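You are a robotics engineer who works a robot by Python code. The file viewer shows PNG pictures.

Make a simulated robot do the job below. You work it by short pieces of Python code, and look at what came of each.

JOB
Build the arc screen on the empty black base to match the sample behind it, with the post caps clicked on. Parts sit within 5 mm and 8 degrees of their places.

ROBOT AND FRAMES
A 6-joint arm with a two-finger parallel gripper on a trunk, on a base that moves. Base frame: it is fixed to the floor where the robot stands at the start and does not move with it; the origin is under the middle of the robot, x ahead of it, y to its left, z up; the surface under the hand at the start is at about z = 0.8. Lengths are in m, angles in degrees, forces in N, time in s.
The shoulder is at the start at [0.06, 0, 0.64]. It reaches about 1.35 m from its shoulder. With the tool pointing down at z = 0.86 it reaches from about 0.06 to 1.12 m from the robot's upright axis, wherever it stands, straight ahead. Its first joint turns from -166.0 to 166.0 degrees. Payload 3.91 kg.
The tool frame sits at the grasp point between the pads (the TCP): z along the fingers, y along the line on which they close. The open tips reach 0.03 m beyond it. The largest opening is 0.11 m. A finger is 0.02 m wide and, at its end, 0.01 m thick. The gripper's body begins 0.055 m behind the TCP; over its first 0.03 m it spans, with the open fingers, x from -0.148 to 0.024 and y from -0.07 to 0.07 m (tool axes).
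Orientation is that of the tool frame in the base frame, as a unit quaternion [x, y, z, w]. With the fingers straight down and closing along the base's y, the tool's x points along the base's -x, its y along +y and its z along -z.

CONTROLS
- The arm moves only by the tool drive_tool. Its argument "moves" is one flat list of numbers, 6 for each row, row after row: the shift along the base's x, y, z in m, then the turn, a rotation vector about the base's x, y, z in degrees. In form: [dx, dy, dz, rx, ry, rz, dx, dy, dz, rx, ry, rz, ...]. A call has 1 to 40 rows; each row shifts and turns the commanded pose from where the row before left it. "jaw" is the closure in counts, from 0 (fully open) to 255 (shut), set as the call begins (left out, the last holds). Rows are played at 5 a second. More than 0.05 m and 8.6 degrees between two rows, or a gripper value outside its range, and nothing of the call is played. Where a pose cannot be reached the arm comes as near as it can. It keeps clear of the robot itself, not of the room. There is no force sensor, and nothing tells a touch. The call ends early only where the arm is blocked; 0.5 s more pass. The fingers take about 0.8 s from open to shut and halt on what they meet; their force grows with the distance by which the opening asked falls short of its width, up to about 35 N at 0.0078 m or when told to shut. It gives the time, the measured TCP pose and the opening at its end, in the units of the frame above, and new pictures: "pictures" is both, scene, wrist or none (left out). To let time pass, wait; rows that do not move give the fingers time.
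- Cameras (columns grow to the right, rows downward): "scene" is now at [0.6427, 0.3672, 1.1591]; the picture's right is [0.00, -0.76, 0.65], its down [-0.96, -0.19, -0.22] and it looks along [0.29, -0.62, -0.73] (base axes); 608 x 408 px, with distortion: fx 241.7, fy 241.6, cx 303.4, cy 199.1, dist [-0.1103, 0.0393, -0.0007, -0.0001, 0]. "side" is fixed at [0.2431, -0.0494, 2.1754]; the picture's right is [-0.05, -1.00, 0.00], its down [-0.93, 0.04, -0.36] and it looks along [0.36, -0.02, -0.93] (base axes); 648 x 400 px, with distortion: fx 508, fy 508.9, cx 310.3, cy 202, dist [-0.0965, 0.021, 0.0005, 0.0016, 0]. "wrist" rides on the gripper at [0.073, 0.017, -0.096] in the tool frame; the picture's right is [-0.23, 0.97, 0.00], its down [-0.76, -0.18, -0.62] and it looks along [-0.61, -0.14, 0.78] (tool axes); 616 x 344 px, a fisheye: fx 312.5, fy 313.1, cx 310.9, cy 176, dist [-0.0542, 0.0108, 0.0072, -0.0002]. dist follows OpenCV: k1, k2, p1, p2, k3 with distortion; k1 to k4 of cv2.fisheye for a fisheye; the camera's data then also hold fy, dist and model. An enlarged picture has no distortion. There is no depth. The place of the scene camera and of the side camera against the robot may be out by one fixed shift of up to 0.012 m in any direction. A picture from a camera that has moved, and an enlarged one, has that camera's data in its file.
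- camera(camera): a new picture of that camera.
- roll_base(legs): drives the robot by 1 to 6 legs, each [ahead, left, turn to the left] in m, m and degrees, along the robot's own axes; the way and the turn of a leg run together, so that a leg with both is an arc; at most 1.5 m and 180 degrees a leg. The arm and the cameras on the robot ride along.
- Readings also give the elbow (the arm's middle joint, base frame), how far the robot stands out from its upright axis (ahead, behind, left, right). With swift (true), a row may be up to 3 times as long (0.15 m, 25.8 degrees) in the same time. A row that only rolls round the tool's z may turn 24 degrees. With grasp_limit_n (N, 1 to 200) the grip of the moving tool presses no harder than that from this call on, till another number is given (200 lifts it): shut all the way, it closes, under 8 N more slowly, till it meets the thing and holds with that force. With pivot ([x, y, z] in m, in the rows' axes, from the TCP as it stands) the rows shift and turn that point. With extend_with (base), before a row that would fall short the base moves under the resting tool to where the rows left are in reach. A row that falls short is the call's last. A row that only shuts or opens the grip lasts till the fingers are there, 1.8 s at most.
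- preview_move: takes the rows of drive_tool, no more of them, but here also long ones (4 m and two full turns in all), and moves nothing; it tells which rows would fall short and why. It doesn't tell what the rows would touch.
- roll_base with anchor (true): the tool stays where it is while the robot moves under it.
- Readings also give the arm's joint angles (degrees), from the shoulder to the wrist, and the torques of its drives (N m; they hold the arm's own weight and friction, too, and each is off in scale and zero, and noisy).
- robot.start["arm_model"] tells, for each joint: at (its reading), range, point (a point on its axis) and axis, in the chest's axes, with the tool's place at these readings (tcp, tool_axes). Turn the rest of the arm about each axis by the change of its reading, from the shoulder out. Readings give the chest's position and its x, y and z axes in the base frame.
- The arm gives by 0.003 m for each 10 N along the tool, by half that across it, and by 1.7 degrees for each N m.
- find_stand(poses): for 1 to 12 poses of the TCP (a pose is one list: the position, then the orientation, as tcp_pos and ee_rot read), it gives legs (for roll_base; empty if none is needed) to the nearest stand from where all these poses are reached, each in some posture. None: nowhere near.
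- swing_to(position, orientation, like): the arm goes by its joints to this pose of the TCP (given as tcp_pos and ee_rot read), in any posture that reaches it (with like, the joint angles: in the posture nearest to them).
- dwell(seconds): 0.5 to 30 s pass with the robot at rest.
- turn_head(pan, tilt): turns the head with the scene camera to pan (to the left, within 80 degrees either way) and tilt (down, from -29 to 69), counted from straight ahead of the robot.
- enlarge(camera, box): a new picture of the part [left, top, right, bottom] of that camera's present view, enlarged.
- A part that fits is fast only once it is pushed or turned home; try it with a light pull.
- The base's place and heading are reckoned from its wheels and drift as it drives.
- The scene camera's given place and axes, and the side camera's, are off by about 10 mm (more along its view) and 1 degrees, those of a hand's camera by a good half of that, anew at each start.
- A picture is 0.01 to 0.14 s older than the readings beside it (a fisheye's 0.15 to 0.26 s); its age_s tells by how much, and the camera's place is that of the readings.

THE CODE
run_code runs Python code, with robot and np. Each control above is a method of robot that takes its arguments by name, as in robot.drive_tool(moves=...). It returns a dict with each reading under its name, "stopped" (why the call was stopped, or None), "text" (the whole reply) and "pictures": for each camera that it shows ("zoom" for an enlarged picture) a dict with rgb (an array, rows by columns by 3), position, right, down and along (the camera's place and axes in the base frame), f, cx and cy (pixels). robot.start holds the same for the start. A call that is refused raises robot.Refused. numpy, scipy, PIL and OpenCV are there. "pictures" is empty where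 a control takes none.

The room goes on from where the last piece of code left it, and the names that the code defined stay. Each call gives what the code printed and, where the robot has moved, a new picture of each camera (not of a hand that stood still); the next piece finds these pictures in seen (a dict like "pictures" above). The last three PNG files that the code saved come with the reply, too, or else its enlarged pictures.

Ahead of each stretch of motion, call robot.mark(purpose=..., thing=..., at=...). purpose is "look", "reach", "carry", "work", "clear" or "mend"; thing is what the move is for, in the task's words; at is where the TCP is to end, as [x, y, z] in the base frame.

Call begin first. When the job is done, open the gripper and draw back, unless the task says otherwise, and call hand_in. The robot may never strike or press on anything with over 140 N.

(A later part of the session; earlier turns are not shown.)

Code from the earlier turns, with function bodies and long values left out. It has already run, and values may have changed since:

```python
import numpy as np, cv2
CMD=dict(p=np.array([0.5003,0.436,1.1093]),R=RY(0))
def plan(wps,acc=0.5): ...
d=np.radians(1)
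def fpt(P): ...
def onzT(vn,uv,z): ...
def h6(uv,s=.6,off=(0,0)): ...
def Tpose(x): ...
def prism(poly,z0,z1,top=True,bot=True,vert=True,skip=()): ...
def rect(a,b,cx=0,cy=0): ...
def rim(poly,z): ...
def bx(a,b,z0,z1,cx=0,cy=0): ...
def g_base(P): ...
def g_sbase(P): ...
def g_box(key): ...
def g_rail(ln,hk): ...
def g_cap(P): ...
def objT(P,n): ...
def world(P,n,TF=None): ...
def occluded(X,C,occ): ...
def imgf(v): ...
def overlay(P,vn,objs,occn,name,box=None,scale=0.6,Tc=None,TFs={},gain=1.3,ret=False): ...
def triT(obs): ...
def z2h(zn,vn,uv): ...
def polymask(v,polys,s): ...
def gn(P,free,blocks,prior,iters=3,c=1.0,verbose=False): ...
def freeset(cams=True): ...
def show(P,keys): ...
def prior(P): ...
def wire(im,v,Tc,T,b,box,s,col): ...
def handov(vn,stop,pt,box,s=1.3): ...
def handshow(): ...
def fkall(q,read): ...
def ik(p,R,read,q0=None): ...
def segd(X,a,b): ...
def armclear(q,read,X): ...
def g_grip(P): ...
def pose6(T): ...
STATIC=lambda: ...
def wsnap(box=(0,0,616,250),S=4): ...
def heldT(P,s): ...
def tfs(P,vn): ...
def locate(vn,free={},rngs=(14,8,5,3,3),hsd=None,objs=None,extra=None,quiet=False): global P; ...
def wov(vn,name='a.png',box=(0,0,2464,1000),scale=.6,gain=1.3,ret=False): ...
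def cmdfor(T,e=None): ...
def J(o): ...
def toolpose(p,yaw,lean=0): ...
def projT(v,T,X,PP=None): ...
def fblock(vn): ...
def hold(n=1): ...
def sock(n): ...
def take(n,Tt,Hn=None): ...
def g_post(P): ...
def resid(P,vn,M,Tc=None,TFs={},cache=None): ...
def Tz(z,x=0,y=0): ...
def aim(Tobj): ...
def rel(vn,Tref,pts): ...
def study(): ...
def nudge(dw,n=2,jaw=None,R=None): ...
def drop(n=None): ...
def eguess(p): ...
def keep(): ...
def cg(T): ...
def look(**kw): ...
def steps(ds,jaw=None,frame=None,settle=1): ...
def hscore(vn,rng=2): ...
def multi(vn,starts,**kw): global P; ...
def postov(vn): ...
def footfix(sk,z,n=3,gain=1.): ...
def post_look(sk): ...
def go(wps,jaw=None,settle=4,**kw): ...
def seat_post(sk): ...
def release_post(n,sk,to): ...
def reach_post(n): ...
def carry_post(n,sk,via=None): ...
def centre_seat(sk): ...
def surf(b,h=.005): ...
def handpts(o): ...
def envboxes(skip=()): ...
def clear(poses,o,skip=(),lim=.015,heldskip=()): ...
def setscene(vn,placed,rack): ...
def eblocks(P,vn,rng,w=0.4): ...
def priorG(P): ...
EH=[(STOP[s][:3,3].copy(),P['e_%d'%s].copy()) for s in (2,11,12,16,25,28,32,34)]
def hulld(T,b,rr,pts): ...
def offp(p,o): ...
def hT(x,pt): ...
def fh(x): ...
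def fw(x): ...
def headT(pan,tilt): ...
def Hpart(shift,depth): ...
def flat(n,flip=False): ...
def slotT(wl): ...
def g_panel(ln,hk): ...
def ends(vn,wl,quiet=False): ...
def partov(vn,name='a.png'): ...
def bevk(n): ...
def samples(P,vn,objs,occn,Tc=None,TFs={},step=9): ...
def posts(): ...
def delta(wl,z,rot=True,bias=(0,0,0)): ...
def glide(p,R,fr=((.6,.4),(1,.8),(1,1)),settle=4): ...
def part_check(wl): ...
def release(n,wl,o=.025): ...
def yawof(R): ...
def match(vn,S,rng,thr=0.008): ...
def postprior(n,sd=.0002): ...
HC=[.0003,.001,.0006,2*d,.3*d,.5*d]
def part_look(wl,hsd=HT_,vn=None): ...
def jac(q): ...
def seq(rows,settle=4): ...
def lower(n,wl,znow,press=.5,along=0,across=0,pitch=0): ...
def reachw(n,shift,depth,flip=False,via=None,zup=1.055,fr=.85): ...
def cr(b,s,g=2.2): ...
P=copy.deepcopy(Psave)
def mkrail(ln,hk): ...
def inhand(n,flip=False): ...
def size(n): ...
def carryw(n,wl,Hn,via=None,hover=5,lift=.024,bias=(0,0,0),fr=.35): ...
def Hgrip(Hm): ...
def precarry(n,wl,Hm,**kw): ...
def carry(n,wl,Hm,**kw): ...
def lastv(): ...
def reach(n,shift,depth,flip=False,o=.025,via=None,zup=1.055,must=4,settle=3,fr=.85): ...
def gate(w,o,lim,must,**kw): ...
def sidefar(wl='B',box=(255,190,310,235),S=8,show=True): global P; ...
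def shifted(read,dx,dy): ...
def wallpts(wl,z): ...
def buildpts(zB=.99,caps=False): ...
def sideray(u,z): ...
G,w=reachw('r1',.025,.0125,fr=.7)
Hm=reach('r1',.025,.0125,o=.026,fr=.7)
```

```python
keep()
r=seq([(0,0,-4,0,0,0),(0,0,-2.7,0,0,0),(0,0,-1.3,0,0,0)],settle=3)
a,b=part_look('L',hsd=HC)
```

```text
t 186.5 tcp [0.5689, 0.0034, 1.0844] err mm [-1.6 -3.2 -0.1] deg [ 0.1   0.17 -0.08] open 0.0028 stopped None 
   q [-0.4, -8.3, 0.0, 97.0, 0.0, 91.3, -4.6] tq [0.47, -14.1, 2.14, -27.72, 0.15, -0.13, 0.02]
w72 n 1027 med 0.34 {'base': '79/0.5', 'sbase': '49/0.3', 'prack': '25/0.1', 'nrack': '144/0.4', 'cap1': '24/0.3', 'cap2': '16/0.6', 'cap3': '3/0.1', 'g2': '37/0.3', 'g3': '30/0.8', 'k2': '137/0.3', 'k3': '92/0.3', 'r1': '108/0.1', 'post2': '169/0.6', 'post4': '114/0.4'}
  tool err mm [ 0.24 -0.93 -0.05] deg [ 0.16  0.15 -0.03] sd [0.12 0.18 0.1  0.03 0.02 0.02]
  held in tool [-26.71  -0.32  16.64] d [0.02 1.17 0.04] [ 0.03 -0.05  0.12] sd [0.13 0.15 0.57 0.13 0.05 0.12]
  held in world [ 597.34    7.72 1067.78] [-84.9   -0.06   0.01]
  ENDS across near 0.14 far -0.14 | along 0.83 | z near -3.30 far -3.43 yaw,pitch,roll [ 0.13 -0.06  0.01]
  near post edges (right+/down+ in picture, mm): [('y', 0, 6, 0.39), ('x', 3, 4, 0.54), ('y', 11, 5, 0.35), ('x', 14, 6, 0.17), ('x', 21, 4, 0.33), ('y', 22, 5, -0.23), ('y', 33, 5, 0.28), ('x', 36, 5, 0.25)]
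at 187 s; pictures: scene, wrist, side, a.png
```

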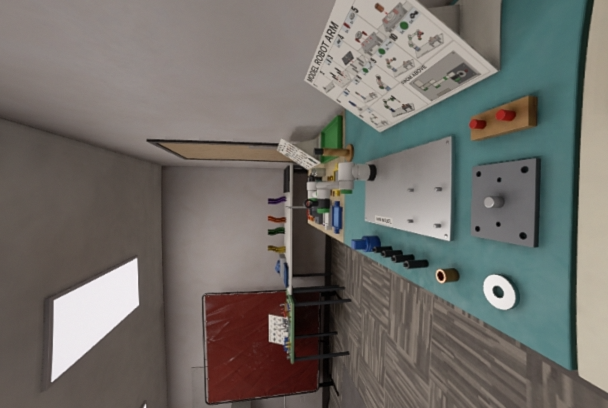

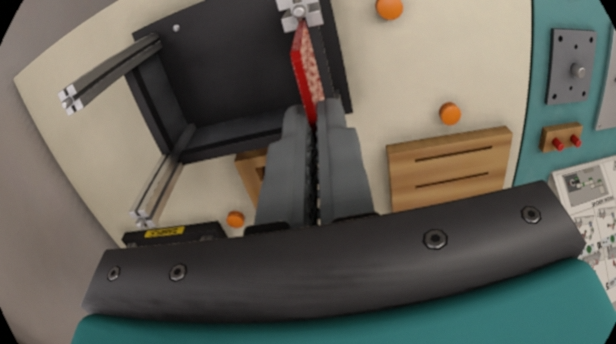

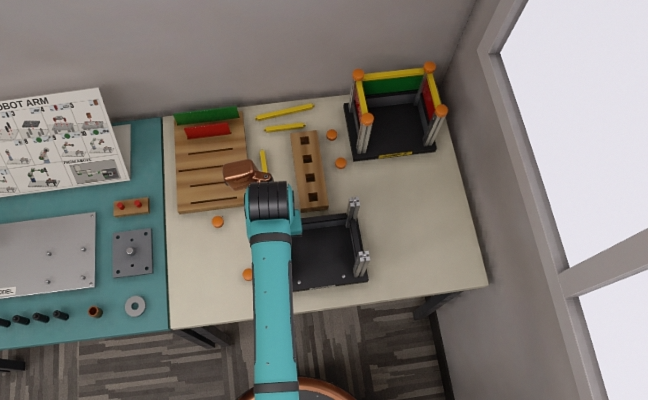

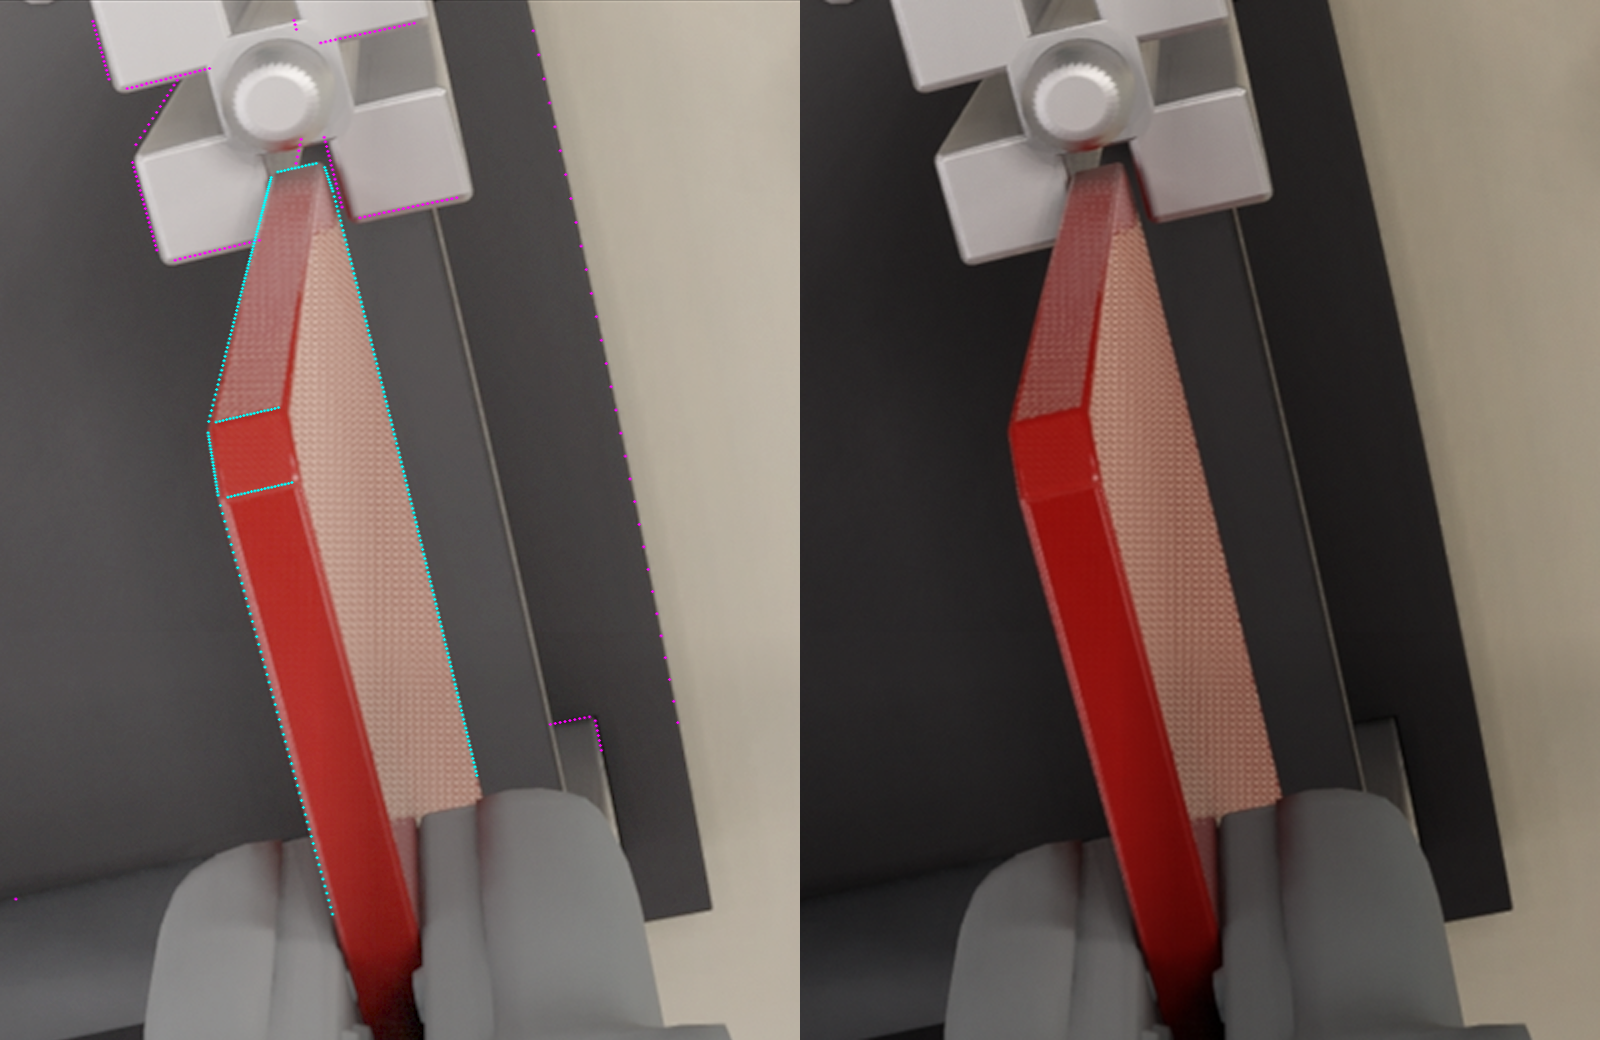

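```python
a,b=lower('r1','L',(a[2]+b[2])/2,press=.8,along=-.6)
```

```text
clear {}
t 188.8 tcp [0.5674, 0.0037, 0.9923] err mm [-2.5 -2.9  0.8] deg [ 0.1   0.17 -0.08] open 0.0028 stopped None 
   q [-0.4, -8.6, 0.0, 106.8, 0.0, 81.7, -4.6] tq [0.47, -14.2, 2.67, -28.41, 0.12, -0.09, -0.08]
w73 n 780 med 0.30 {'base': '81/0.3', 'prack': '1/0.0', 'nrack': '54/0.1', 'cap1': '24/0.2', 'cap2': '23/0.2', 'g2': '46/0.1', 'g3': '30/0.5', 'k1': '6/0.1', 'k2': '107/0.1', 'k3': '71/0.4', 'r1': '32/0.0', 'post1': '82/0.4', 'post2': '168/0.6', 'post4': '55/1.0'}
  tool err mm [-0.96 -0.92  1.31] deg [0.18 0.06 0.02] sd [0.04 0.03 0.07 0.01 0.01 0.01]
  held in tool [-26.71  -0.31  16.64] d [0.01 1.17 0.04] [ 0.03 -0.04  0.12] sd [0.1  0.2  0.2  0.15 0.07 0.12]
  held in world [595.56   7.72 976.14] [-84.84   0.03   0.03]
  ENDS across near 0.01 far -0.39 | along -0.82 | z near -95.03 far -94.97 yaw,pitch,roll [0.19 0.03 0.03]
   aim z -95.9
at 189 s; pictures: scene, wrist, side, a.png
```

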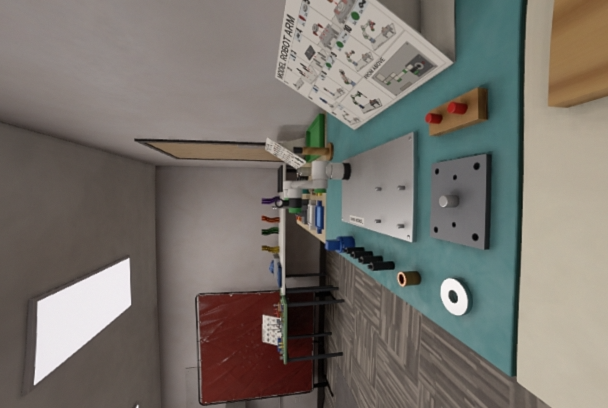

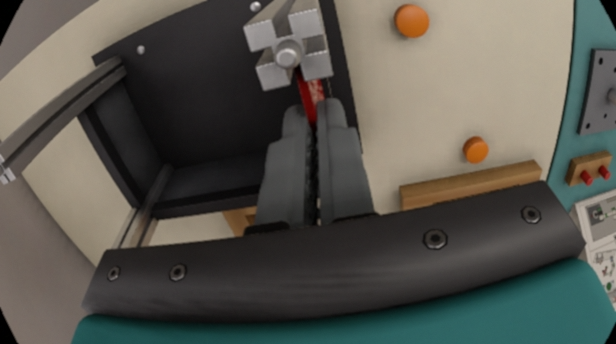

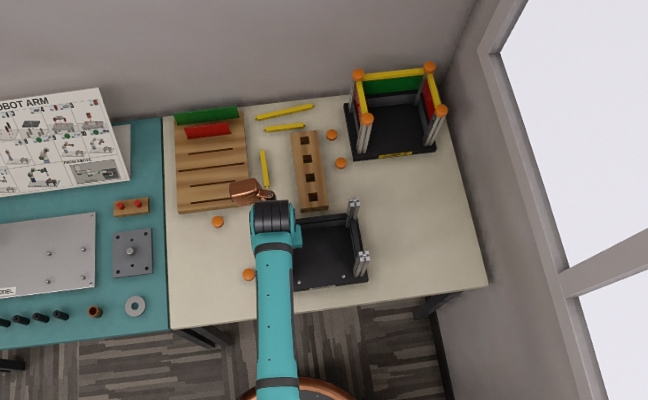

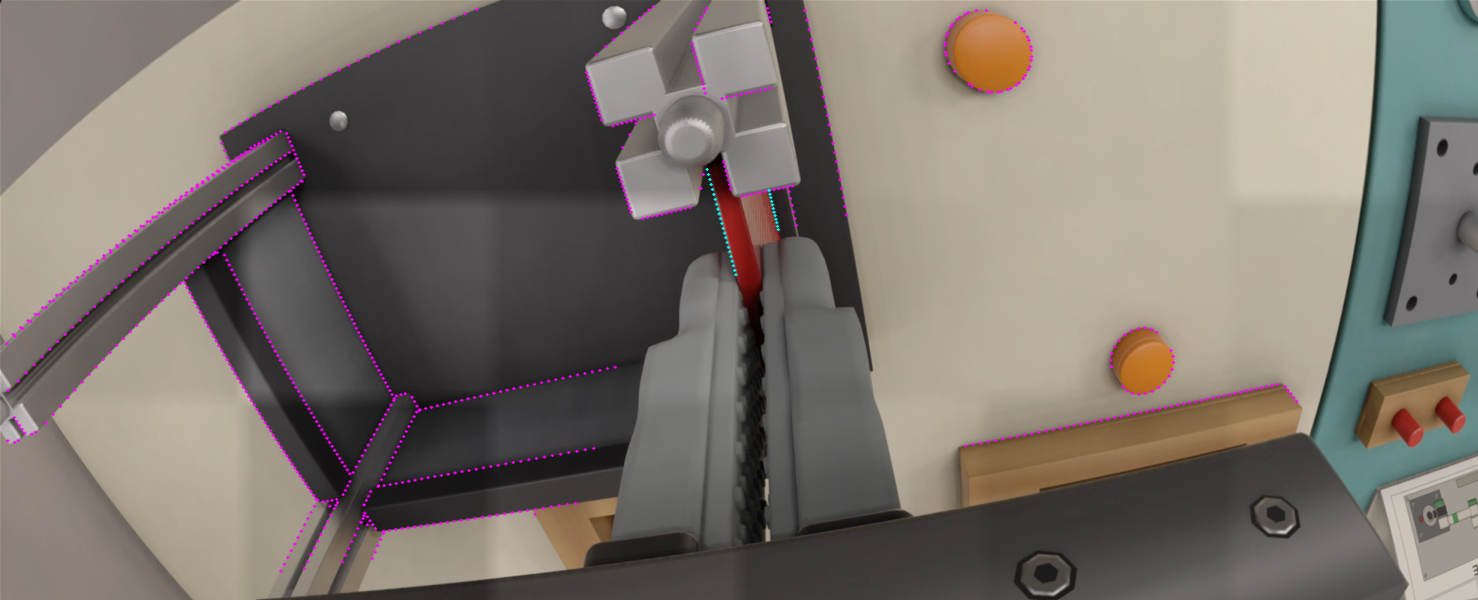

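```python
release('r1','L')
G,w=reachw('r2',.025,.0125,fr=.7,zup=1.05);print(len(plan(w)),clear(plan(w),.026,lim=.025,skip=('r2',)))
Hm=reach('r2',.025,.0125,o=.025,fr=.7,zup=1.05)
precarry('r2','R',Hm,fr=.3)
```

```text
t 189.4 tcp [0.5674, 0.0037, 0.9923] err mm [-2.5 -2.9  0.8] deg [ 0.1   0.28 -0.08] open 0.0249 stopped None 
   q [-0.4, -8.6, 0.0, 106.8, 0.0, 81.8, -4.6] tq [0.69, -14.64, 1.87, -27.77, 0.11, -0.13, -0.05]
20 {'fing-post1': (21.4, 0.0), 'fing-r1': (9.8, 0.0), 'fing-post3': (21.6, 0.22), 'fing-gr': (22.5, 1.0)}
   clear {'fing-r1': (9.3, 0.0)}
t 194.8 tcp [0.9785, 0.1801, 0.9011] err mm [-1.5 -4.5  1. ] deg [-0.21  0.16  0.07] open 0.0249 stopped None 
   q [-11.2, 35.2, 0.0, 58.0, -0.2, 86.4, -83.7] tq [0.73, -55.94, 2.5, -27.85, 0.32, 0.13, -0.03]
w74 n 161 med 0.26 {'nrack': '41/0.1', 'cap1': '9/0.2', 'r2': '61/0.5', 'gr': '50/0.3'}
  tool err mm [-2.87 -0.41  0.64] deg [-0.07 -0.05 -0.05] sd [0.49 0.1  0.56 0.09 0.19 0.04]
o_r2 [976.03 209.88 882.23] [ 4.75  0.   -0.69]
   part in tool [-25.78  -0.99  18.42] yaw -0.07
24 {'held-post2': (1.5, 1.0), 'held-post4': (2.7, 1.0)}
at 195 s; pictures: scene, wrist, side, a.png
```

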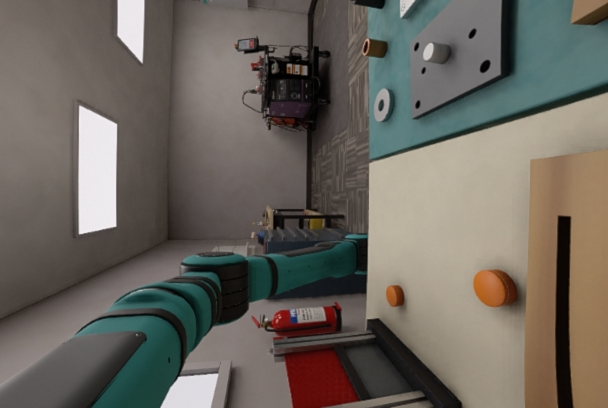

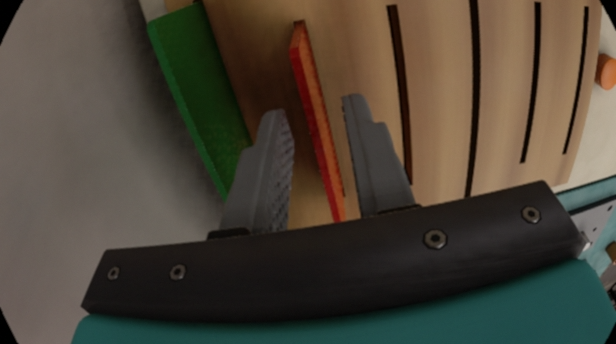

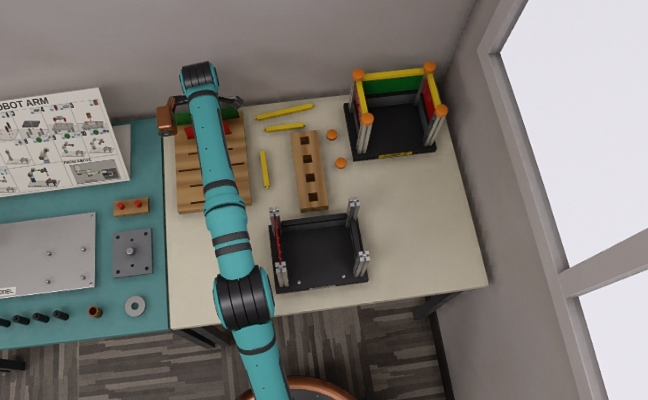

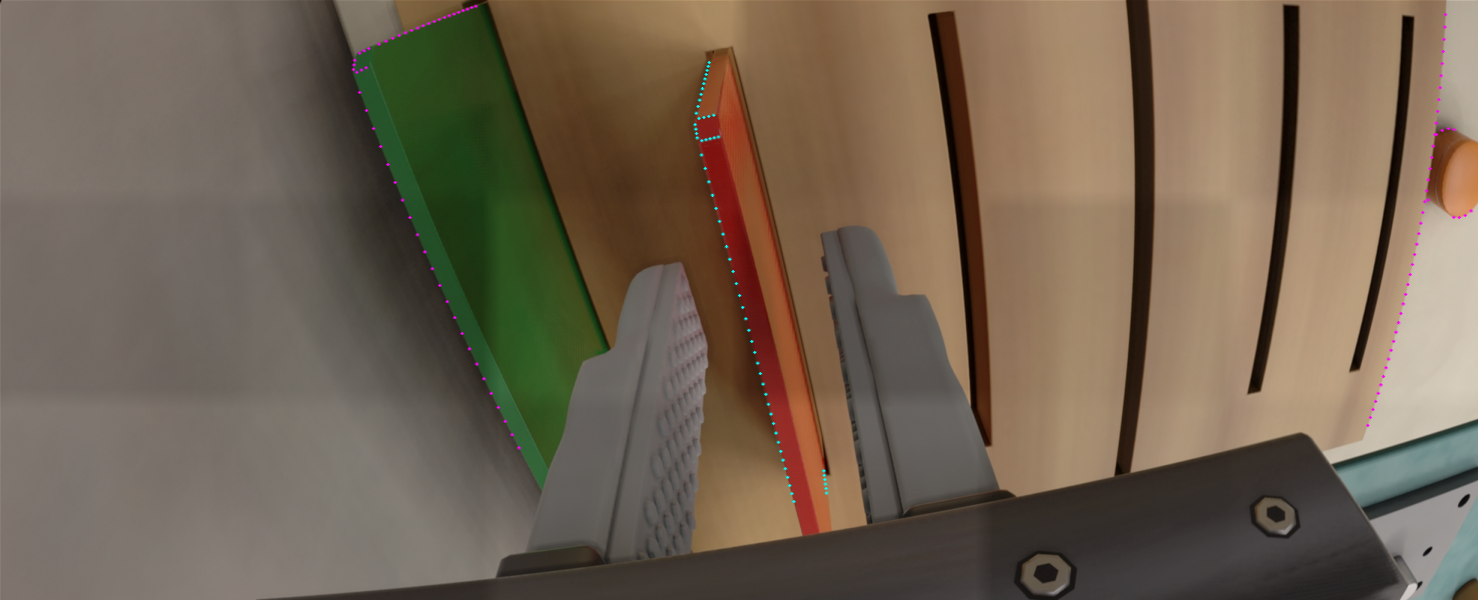

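```python
EH[-1][1][[0,2]]=[-.0019,-.0004]
Hm[2,3]=.0173;Hm[0,3]=-.0265
a,b=carry('r2','R',Hm,hover=5,fr=.3)
```

```text
t 195.3 tcp [0.9787, 0.1798, 0.9015] err mm [-1.3 -4.8  1.4] deg [-0.3   0.24  0.07] open 0.0029 stopped None 
   q [-11.2, 35.3, 0.0, 57.9, -0.2, 86.5, -83.7] tq [-0.31, -54.78, 2.07, -27.56, 0.05, -0.02, 0.02]
   clear {'held-post2': (1.5, 1.0), 'held-post4': (2.7, 1.0)}
t 201.5 tcp [0.585, -0.1953, 1.095] err mm [-1.4 -2.9  1.3] deg [-0.03 -0.07  0.25] open 0.0029 stopped None 
   q [20.5, -3.4, 0.0, 91.1, -0.2, 92.1, -25.7] tq [-0.44, -19.99, 2.49, -28.11, 0.29, -0.17, -0.07]
w75 n 955 med 0.32 {'base': '13/0.6', 'sbase': '26/0.1', 'prack': '79/0.4', 'nrack': '116/0.1', 'cap1': '16/0.3', 'g1': '31/0.7', 'g3': '44/0.5', 'r1': '138/0.9', 'k1': '79/0.7', 'k3': '122/0.2', 'y1': '51/0.3', 'r2': '110/0.2', 'post1': '19/0.1', 'post3': '107/0.2', 'post4': '4/0.0'}
  tool err mm [-0.3  -2.03  1.1 ] deg [ 0.09 -0.07  0.3 ] sd [0.14 0.17 0.16 0.02 0.03 0.02]
  held in tool [-26.63   0.13  17.33] d [-0.43  0.13 -0.03] [ 0.29 -0.38  0.14] sd [0.14 0.11 0.39 0.12 0.05 0.14]
  held in world [ 612.59 -191.93 1077.47] [-84.66   0.28  -0.49]
  ENDS across near 1.73 far 0.71 | along -0.45 | z near 6.05 far 6.64 yaw,pitch,roll [ 0.48  0.28 -0.49]
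  near post edges (right+/down+ in picture, mm): [('y', 0, 6, 0.11), ('x', 1, 6, 0.04), ('x', 3, 5, 0.08), ('x', 10, 4, 0.12), ('y', 11, 4, -0.42), ('x', 14, 6, 0.16), ('y', 22, 5, -0.52), ('y', 33, 5, -0.52), ('x', 36, 4, 0.24)]
at 202 s; pictures: scene, wrist, side, a.png
```

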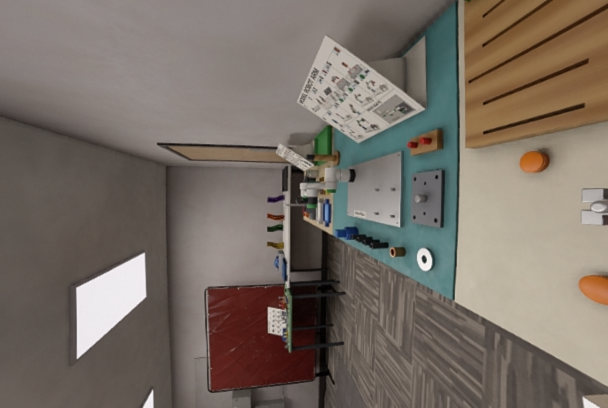

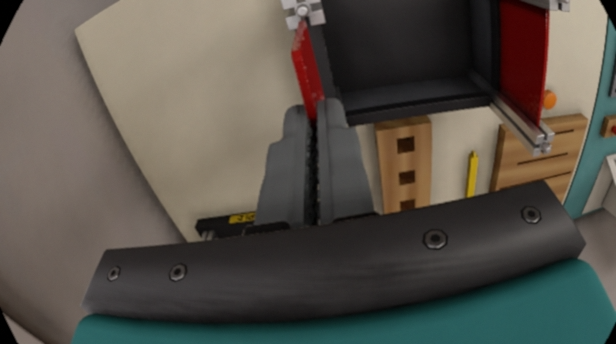

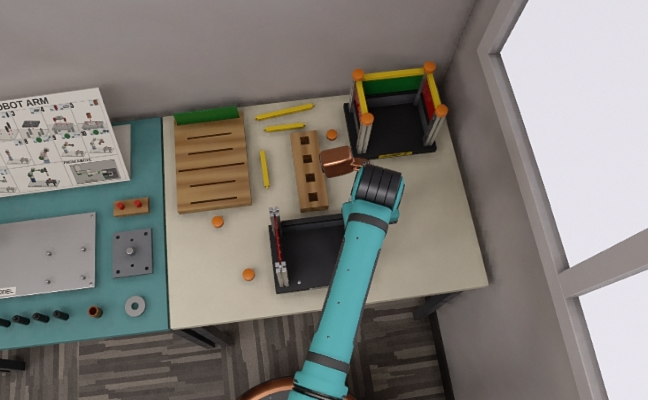

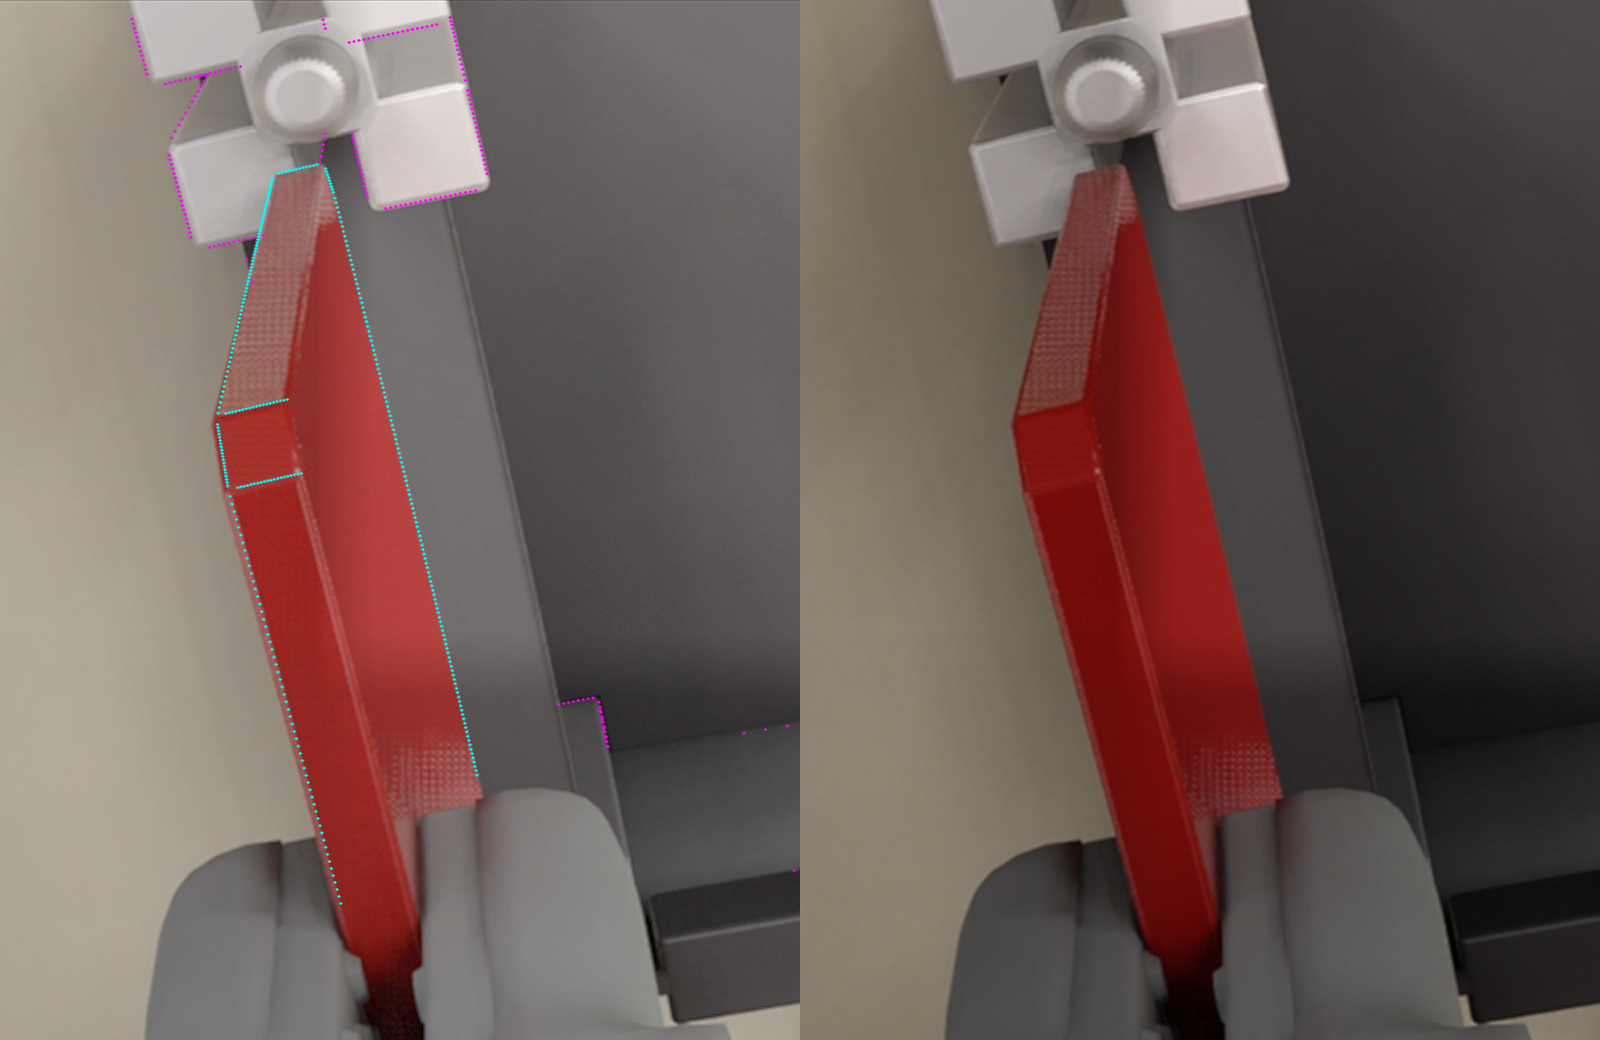

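```python
P['h'][[0,4,5]]=[.00002,-.05*d,.12*d]
HP_=[.00002,.001,.0004,1*d,.01*d,.02*d]
a,b=part_look('R',hsd=HP_,vn=lastv())
p,R=delta('R',1.4,bias=(0,-1.0,0));print((p-CMD['p'])*1000,np.degrees((R*CMD['R'].inv()).as_rotvec()))
r=glide(p,R)
a,b=part_look('R',hsd=[.00002,.0002,.0002,.15*d,.01*d,.02*d])
```

```text
w75 n 953 med 0.34 {'base': '12/0.6', 'sbase': '26/0.1', 'prack': '79/0.4', 'nrack': '116/0.1', 'cap1': '16/0.3', 'g1': '31/0.7', 'g3': '44/0.5', 'r1': '138/0.9', 'k1': '79/0.7', 'k3': '122/0.2', 'y1': '51/0.3', 'r2': '109/0.4', 'post1': '19/0.2', 'post3': '107/0.2', 'post4': '4/0.0'}
  tool err mm [-0.3  -2.03  1.1 ] deg [ 0.09 -0.06  0.3 ] sd [0.14 0.17 0.16 0.02 0.03 0.02]
  held in tool [-26.81  -0.32  17.65] d [ 0.02  0.31 -0.35] [ 0.5  -0.05  0.12] sd [0.02 0.09 0.29 0.17 0.01 0.02]
  held in world [ 612.81 -192.36 1077.16] [-84.67   0.49  -0.16]
  ENDS across near 1.70 far 0.72 | along 0.02 | z near 5.51 far 6.55 yaw,pitch,roll [ 0.46  0.49 -0.16]
  near post edges (right+/down+ in picture, mm): [('y', 0, 6, 0.11), ('x', 1, 6, 0.03), ('x', 3, 5, 0.08), ('x', 10, 4, 0.11), ('y', 11, 4, -0.42), ('x', 14, 6, 0.15), ('y', 22, 5, -0.52), ('y', 33, 5, -0.52), ('x', 36, 4, 0.23)]
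[ 0.6875  0.4928 -4.3995] [-0.0433  0.4854 -0.4617]
t 203.0 tcp [0.5847, -0.1943, 1.0908] err mm [-2.4 -2.4  1.5] deg [0.1  0.25 0.37] open 0.0029 stopped None 
   q [20.3, -3.1, 0.0, 91.4, -0.4, 92.2, -25.1] tq [-0.04, -20.13, 2.03, -27.72, 0.23, 0.0, -0.11]
w76 n 949 med 0.33 {'base': '12/0.9', 'sbase': '12/0.1', 'prack': '78/0.4', 'nrack': '111/0.2', 'cap1': '16/0.3', 'g1': '32/0.9', 'g3': '42/0.5', 'r1': '138/0.9', 'k1': '75/0.4', 'k2': '34/0.1', 'k3': '117/0.2', 'y1': '46/0.2', 'r2': '109/0.3', 'post1': '18/0.4', 'post3': '109/0.2'}
  tool err mm [-0.   -1.2   0.67] deg [0.15 0.09 0.27] sd [0.14 0.12 0.13 0.02 0.03 0.02]
  held in tool [-26.8   -0.32  17.71] d [ 0.02  0.3  -0.41] [ 0.52 -0.05  0.11] sd [0.02 0.07 0.17 0.1  0.01 0.02]
  held in world [ 613.6  -191.26 1071.97] [-85.17  -0.12  -0.1 ]
  ENDS across near 0.06 far 0.13 | along 0.04 | z near 0.97 far 0.71 yaw,pitch,roll [-0.03 -0.12 -0.1 ]
  near post edges (right+/down+ in picture, mm): [('y', 0, 6, 0.09), ('x', 3, 5, 0.06), ('y', 11, 5, -0.44), ('x', 14, 6, 0.15), ('y', 22, 5, -0.54), ('y', 33, 5, -0.54), ('x', 36, 5, 0.26)]
at 203 s; pictures: scene, wrist, side, a.png
```

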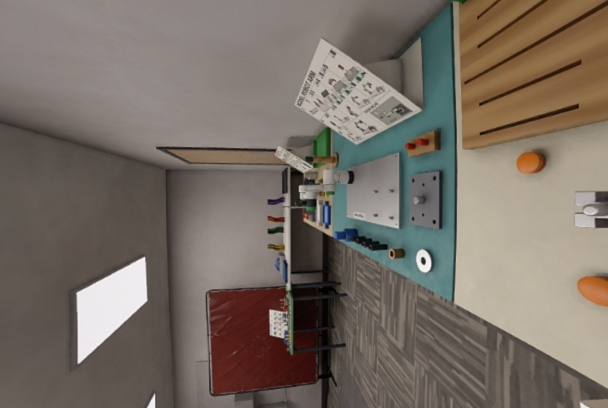

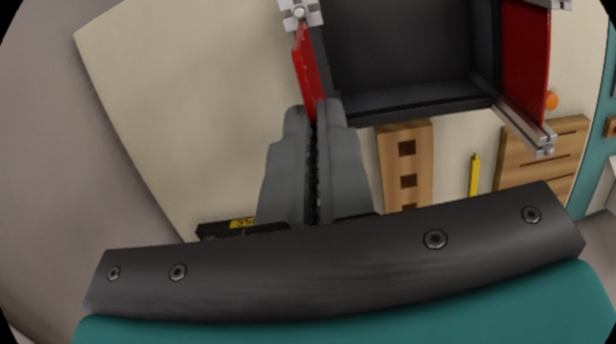

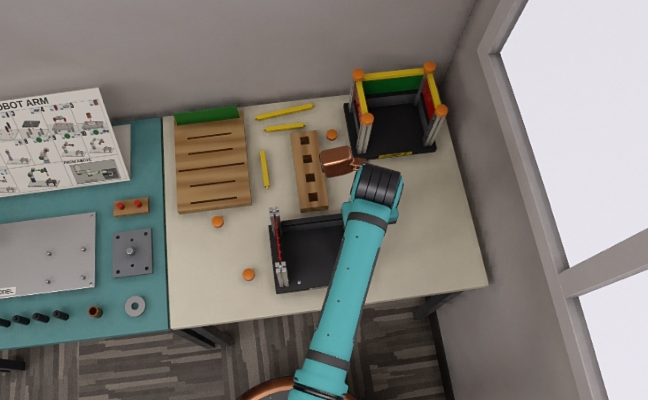

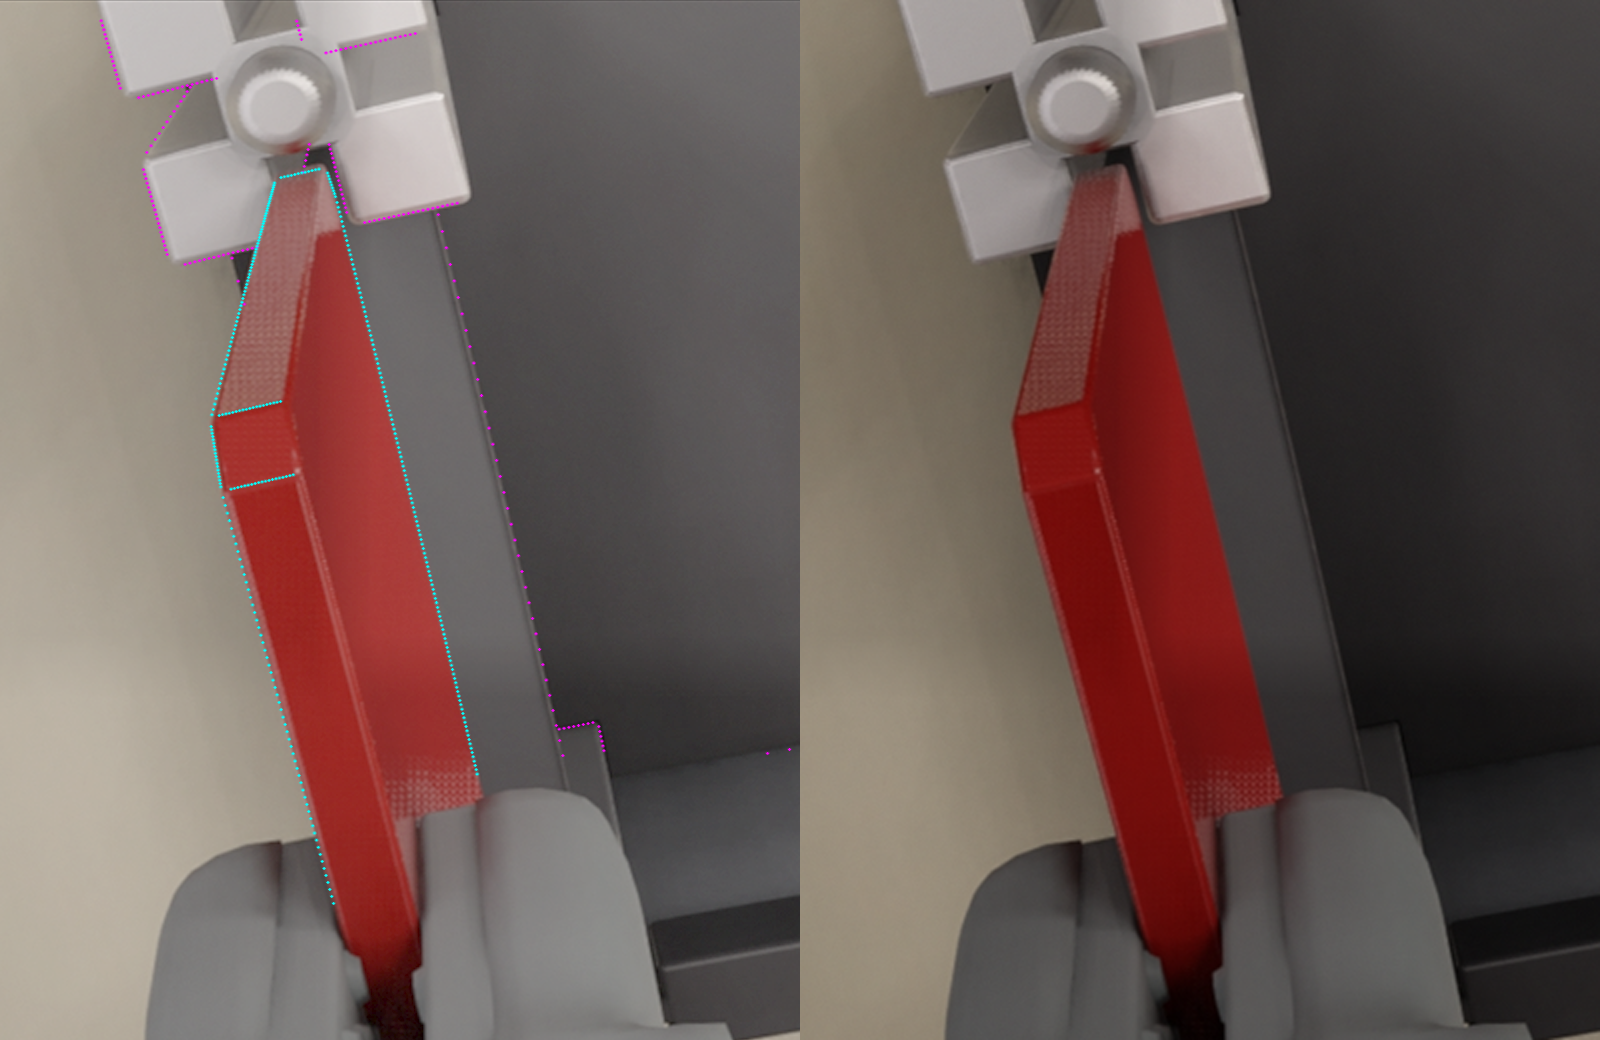

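```python
keep()
r=seq([(0,0,-2.7,0,0,0),(0,0,-1.3,0,0,0)],settle=3)
a,b=part_look('R',hsd=[.00002,.001,.0006,2*d,.01*d,.02*d])
```

```text
t 204.1 tcp [0.5857, -0.1945, 1.0866] err mm [-1.4 -2.6  1.3] deg [0.1  0.25 0.48] open 0.0029 stopped None 
   q [20.3, -3.2, 0.0, 91.8, -0.4, 91.8, -25.0] tq [0.47, -19.74, 1.81, -27.58, 0.11, -0.08, 0.0]
w77 n 923 med 0.33 {'base': '12/0.9', 'sbase': '11/0.1', 'prack': '76/0.4', 'nrack': '111/0.1', 'cap1': '15/0.3', 'g1': '32/0.6', 'g3': '36/0.6', 'r1': '139/0.9', 'k1': '68/0.4', 'k2': '32/0.1', 'k3': '113/0.2', 'y1': '45/0.2', 'r2': '109/0.4', 'post1': '20/0.4', 'post3': '104/0.2'}
  tool err mm [ 0.09 -0.86  0.95] deg [0.15 0.08 0.28] sd [0.14 0.12 0.13 0.02 0.03 0.02]
  held in tool [-26.85  -0.32  17.98] d [ 0.02  0.35 -0.68] [ 0.26 -0.06  0.11] sd [0.02 0.1  0.32 0.13 0.01 0.02]
  held in world [ 613.75 -190.92 1067.98] [-85.17  -0.38  -0.1 ]
  ENDS across near -0.27 far -0.20 | along -0.13 | z near -2.75 far -3.55 yaw,pitch,roll [-0.03 -0.38 -0.1 ]
  near post edges (right+/down+ in picture, mm): [('y', 0, 6, 0.1), ('x', 3, 5, 0.28), ('y', 11, 5, -0.42), ('x', 14, 6, 0.13), ('y', 22, 5, -0.53), ('y', 33, 5, -0.53), ('x', 36, 5, 0.24)]
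at 204 s; pictures: scene, wrist, side, a.png
```

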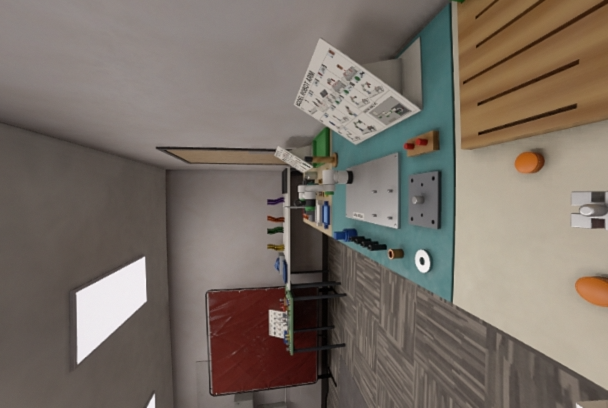

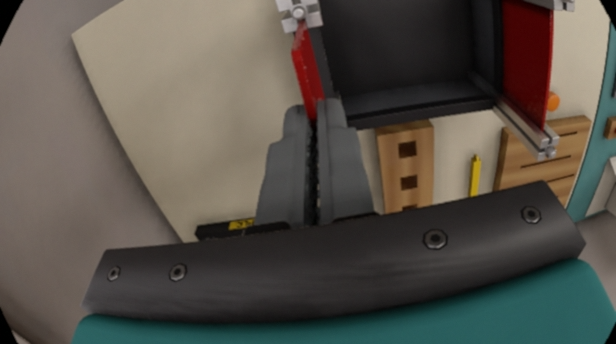

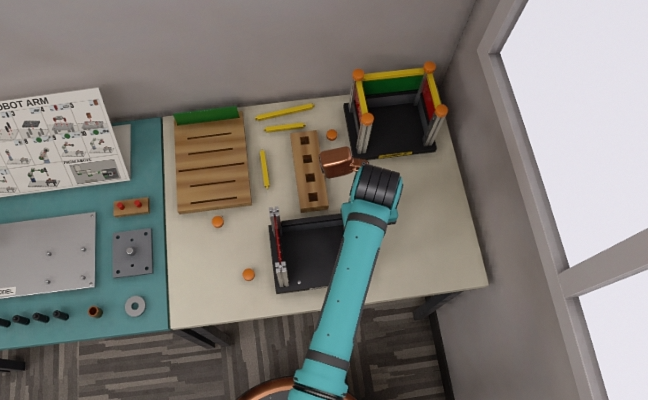

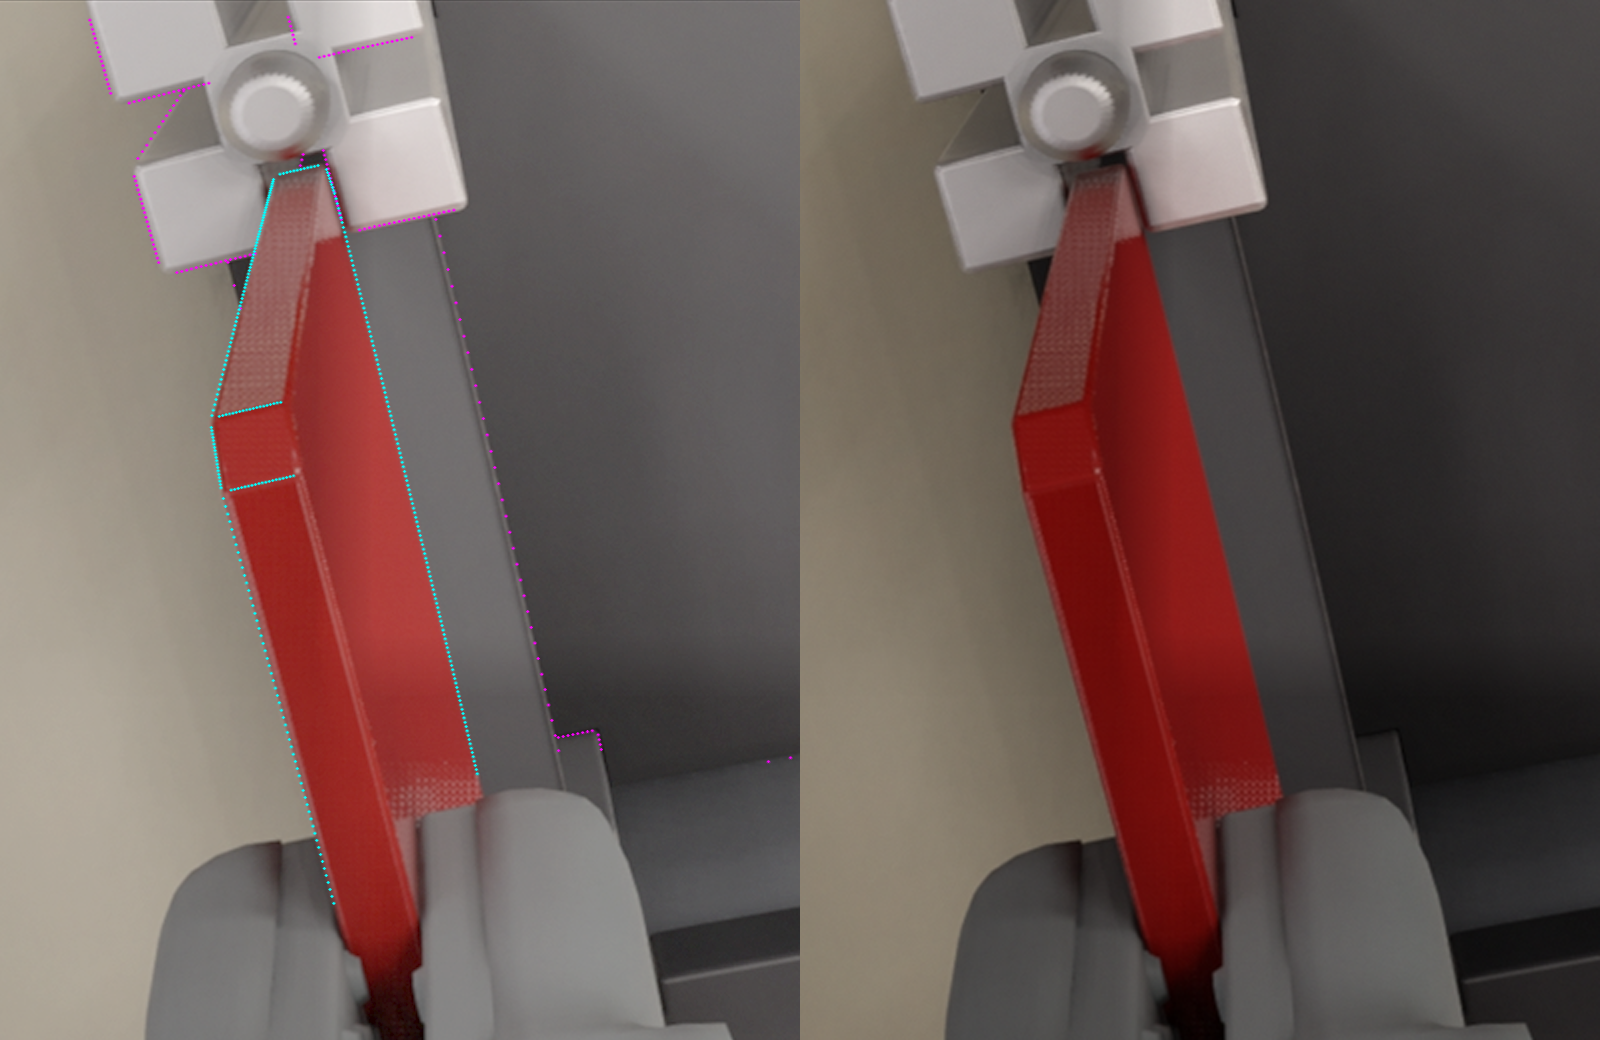

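```python
a,b=lower('r2','R',(a[2]+b[2])/2,press=1.0)
```

```text
clear {}
t 206.2 tcp [0.5855, -0.1959, 0.995] err mm [-1.6 -4.   3.1] deg [ 0.12 -0.33  0.26] open 0.0029 stopped None 
   q [20.3, -3.5, 0.0, 101.8, -0.2, 81.8, -25.1] tq [0.27, -16.11, 2.22, -25.22, 0.24, -0.21, -0.05]
w78 n 587 med 0.33 {'base': '17/0.1', 'prack': '6/0.1', 'nrack': '17/0.5', 'g1': '45/0.2', 'g3': '43/0.2', 'r1': '80/0.8', 'k1': '56/0.8', 'k2': '8/0.2', 'k3': '101/0.3', 'r2': '36/0.1', 'post1': '32/0.4', 'post2': '66/0.7', 'post3': '80/0.2'}
  tool err mm [ 0.09 -1.14  1.88] deg [ 0.17 -0.27  0.38] sd [0.05 0.05 0.13 0.03 0.02 0.02]
  held in tool [-26.85  -0.32  17.98] d [ 0.02  0.35 -0.68] [ 0.26 -0.04  0.13] sd [0.1  0.2  0.2  0.15 0.06 0.12]
  held in world [ 613.85 -191.14  975.63] [-85.05  -0.03  -0.09]
  ENDS across near 0.07 far -0.11 | along 0.44 | z near -95.47 far -95.53 yaw,pitch,roll [ 0.09 -0.03 -0.09]
   aim z -95.9
at 206 s; pictures: scene, wrist, side, a.png
```

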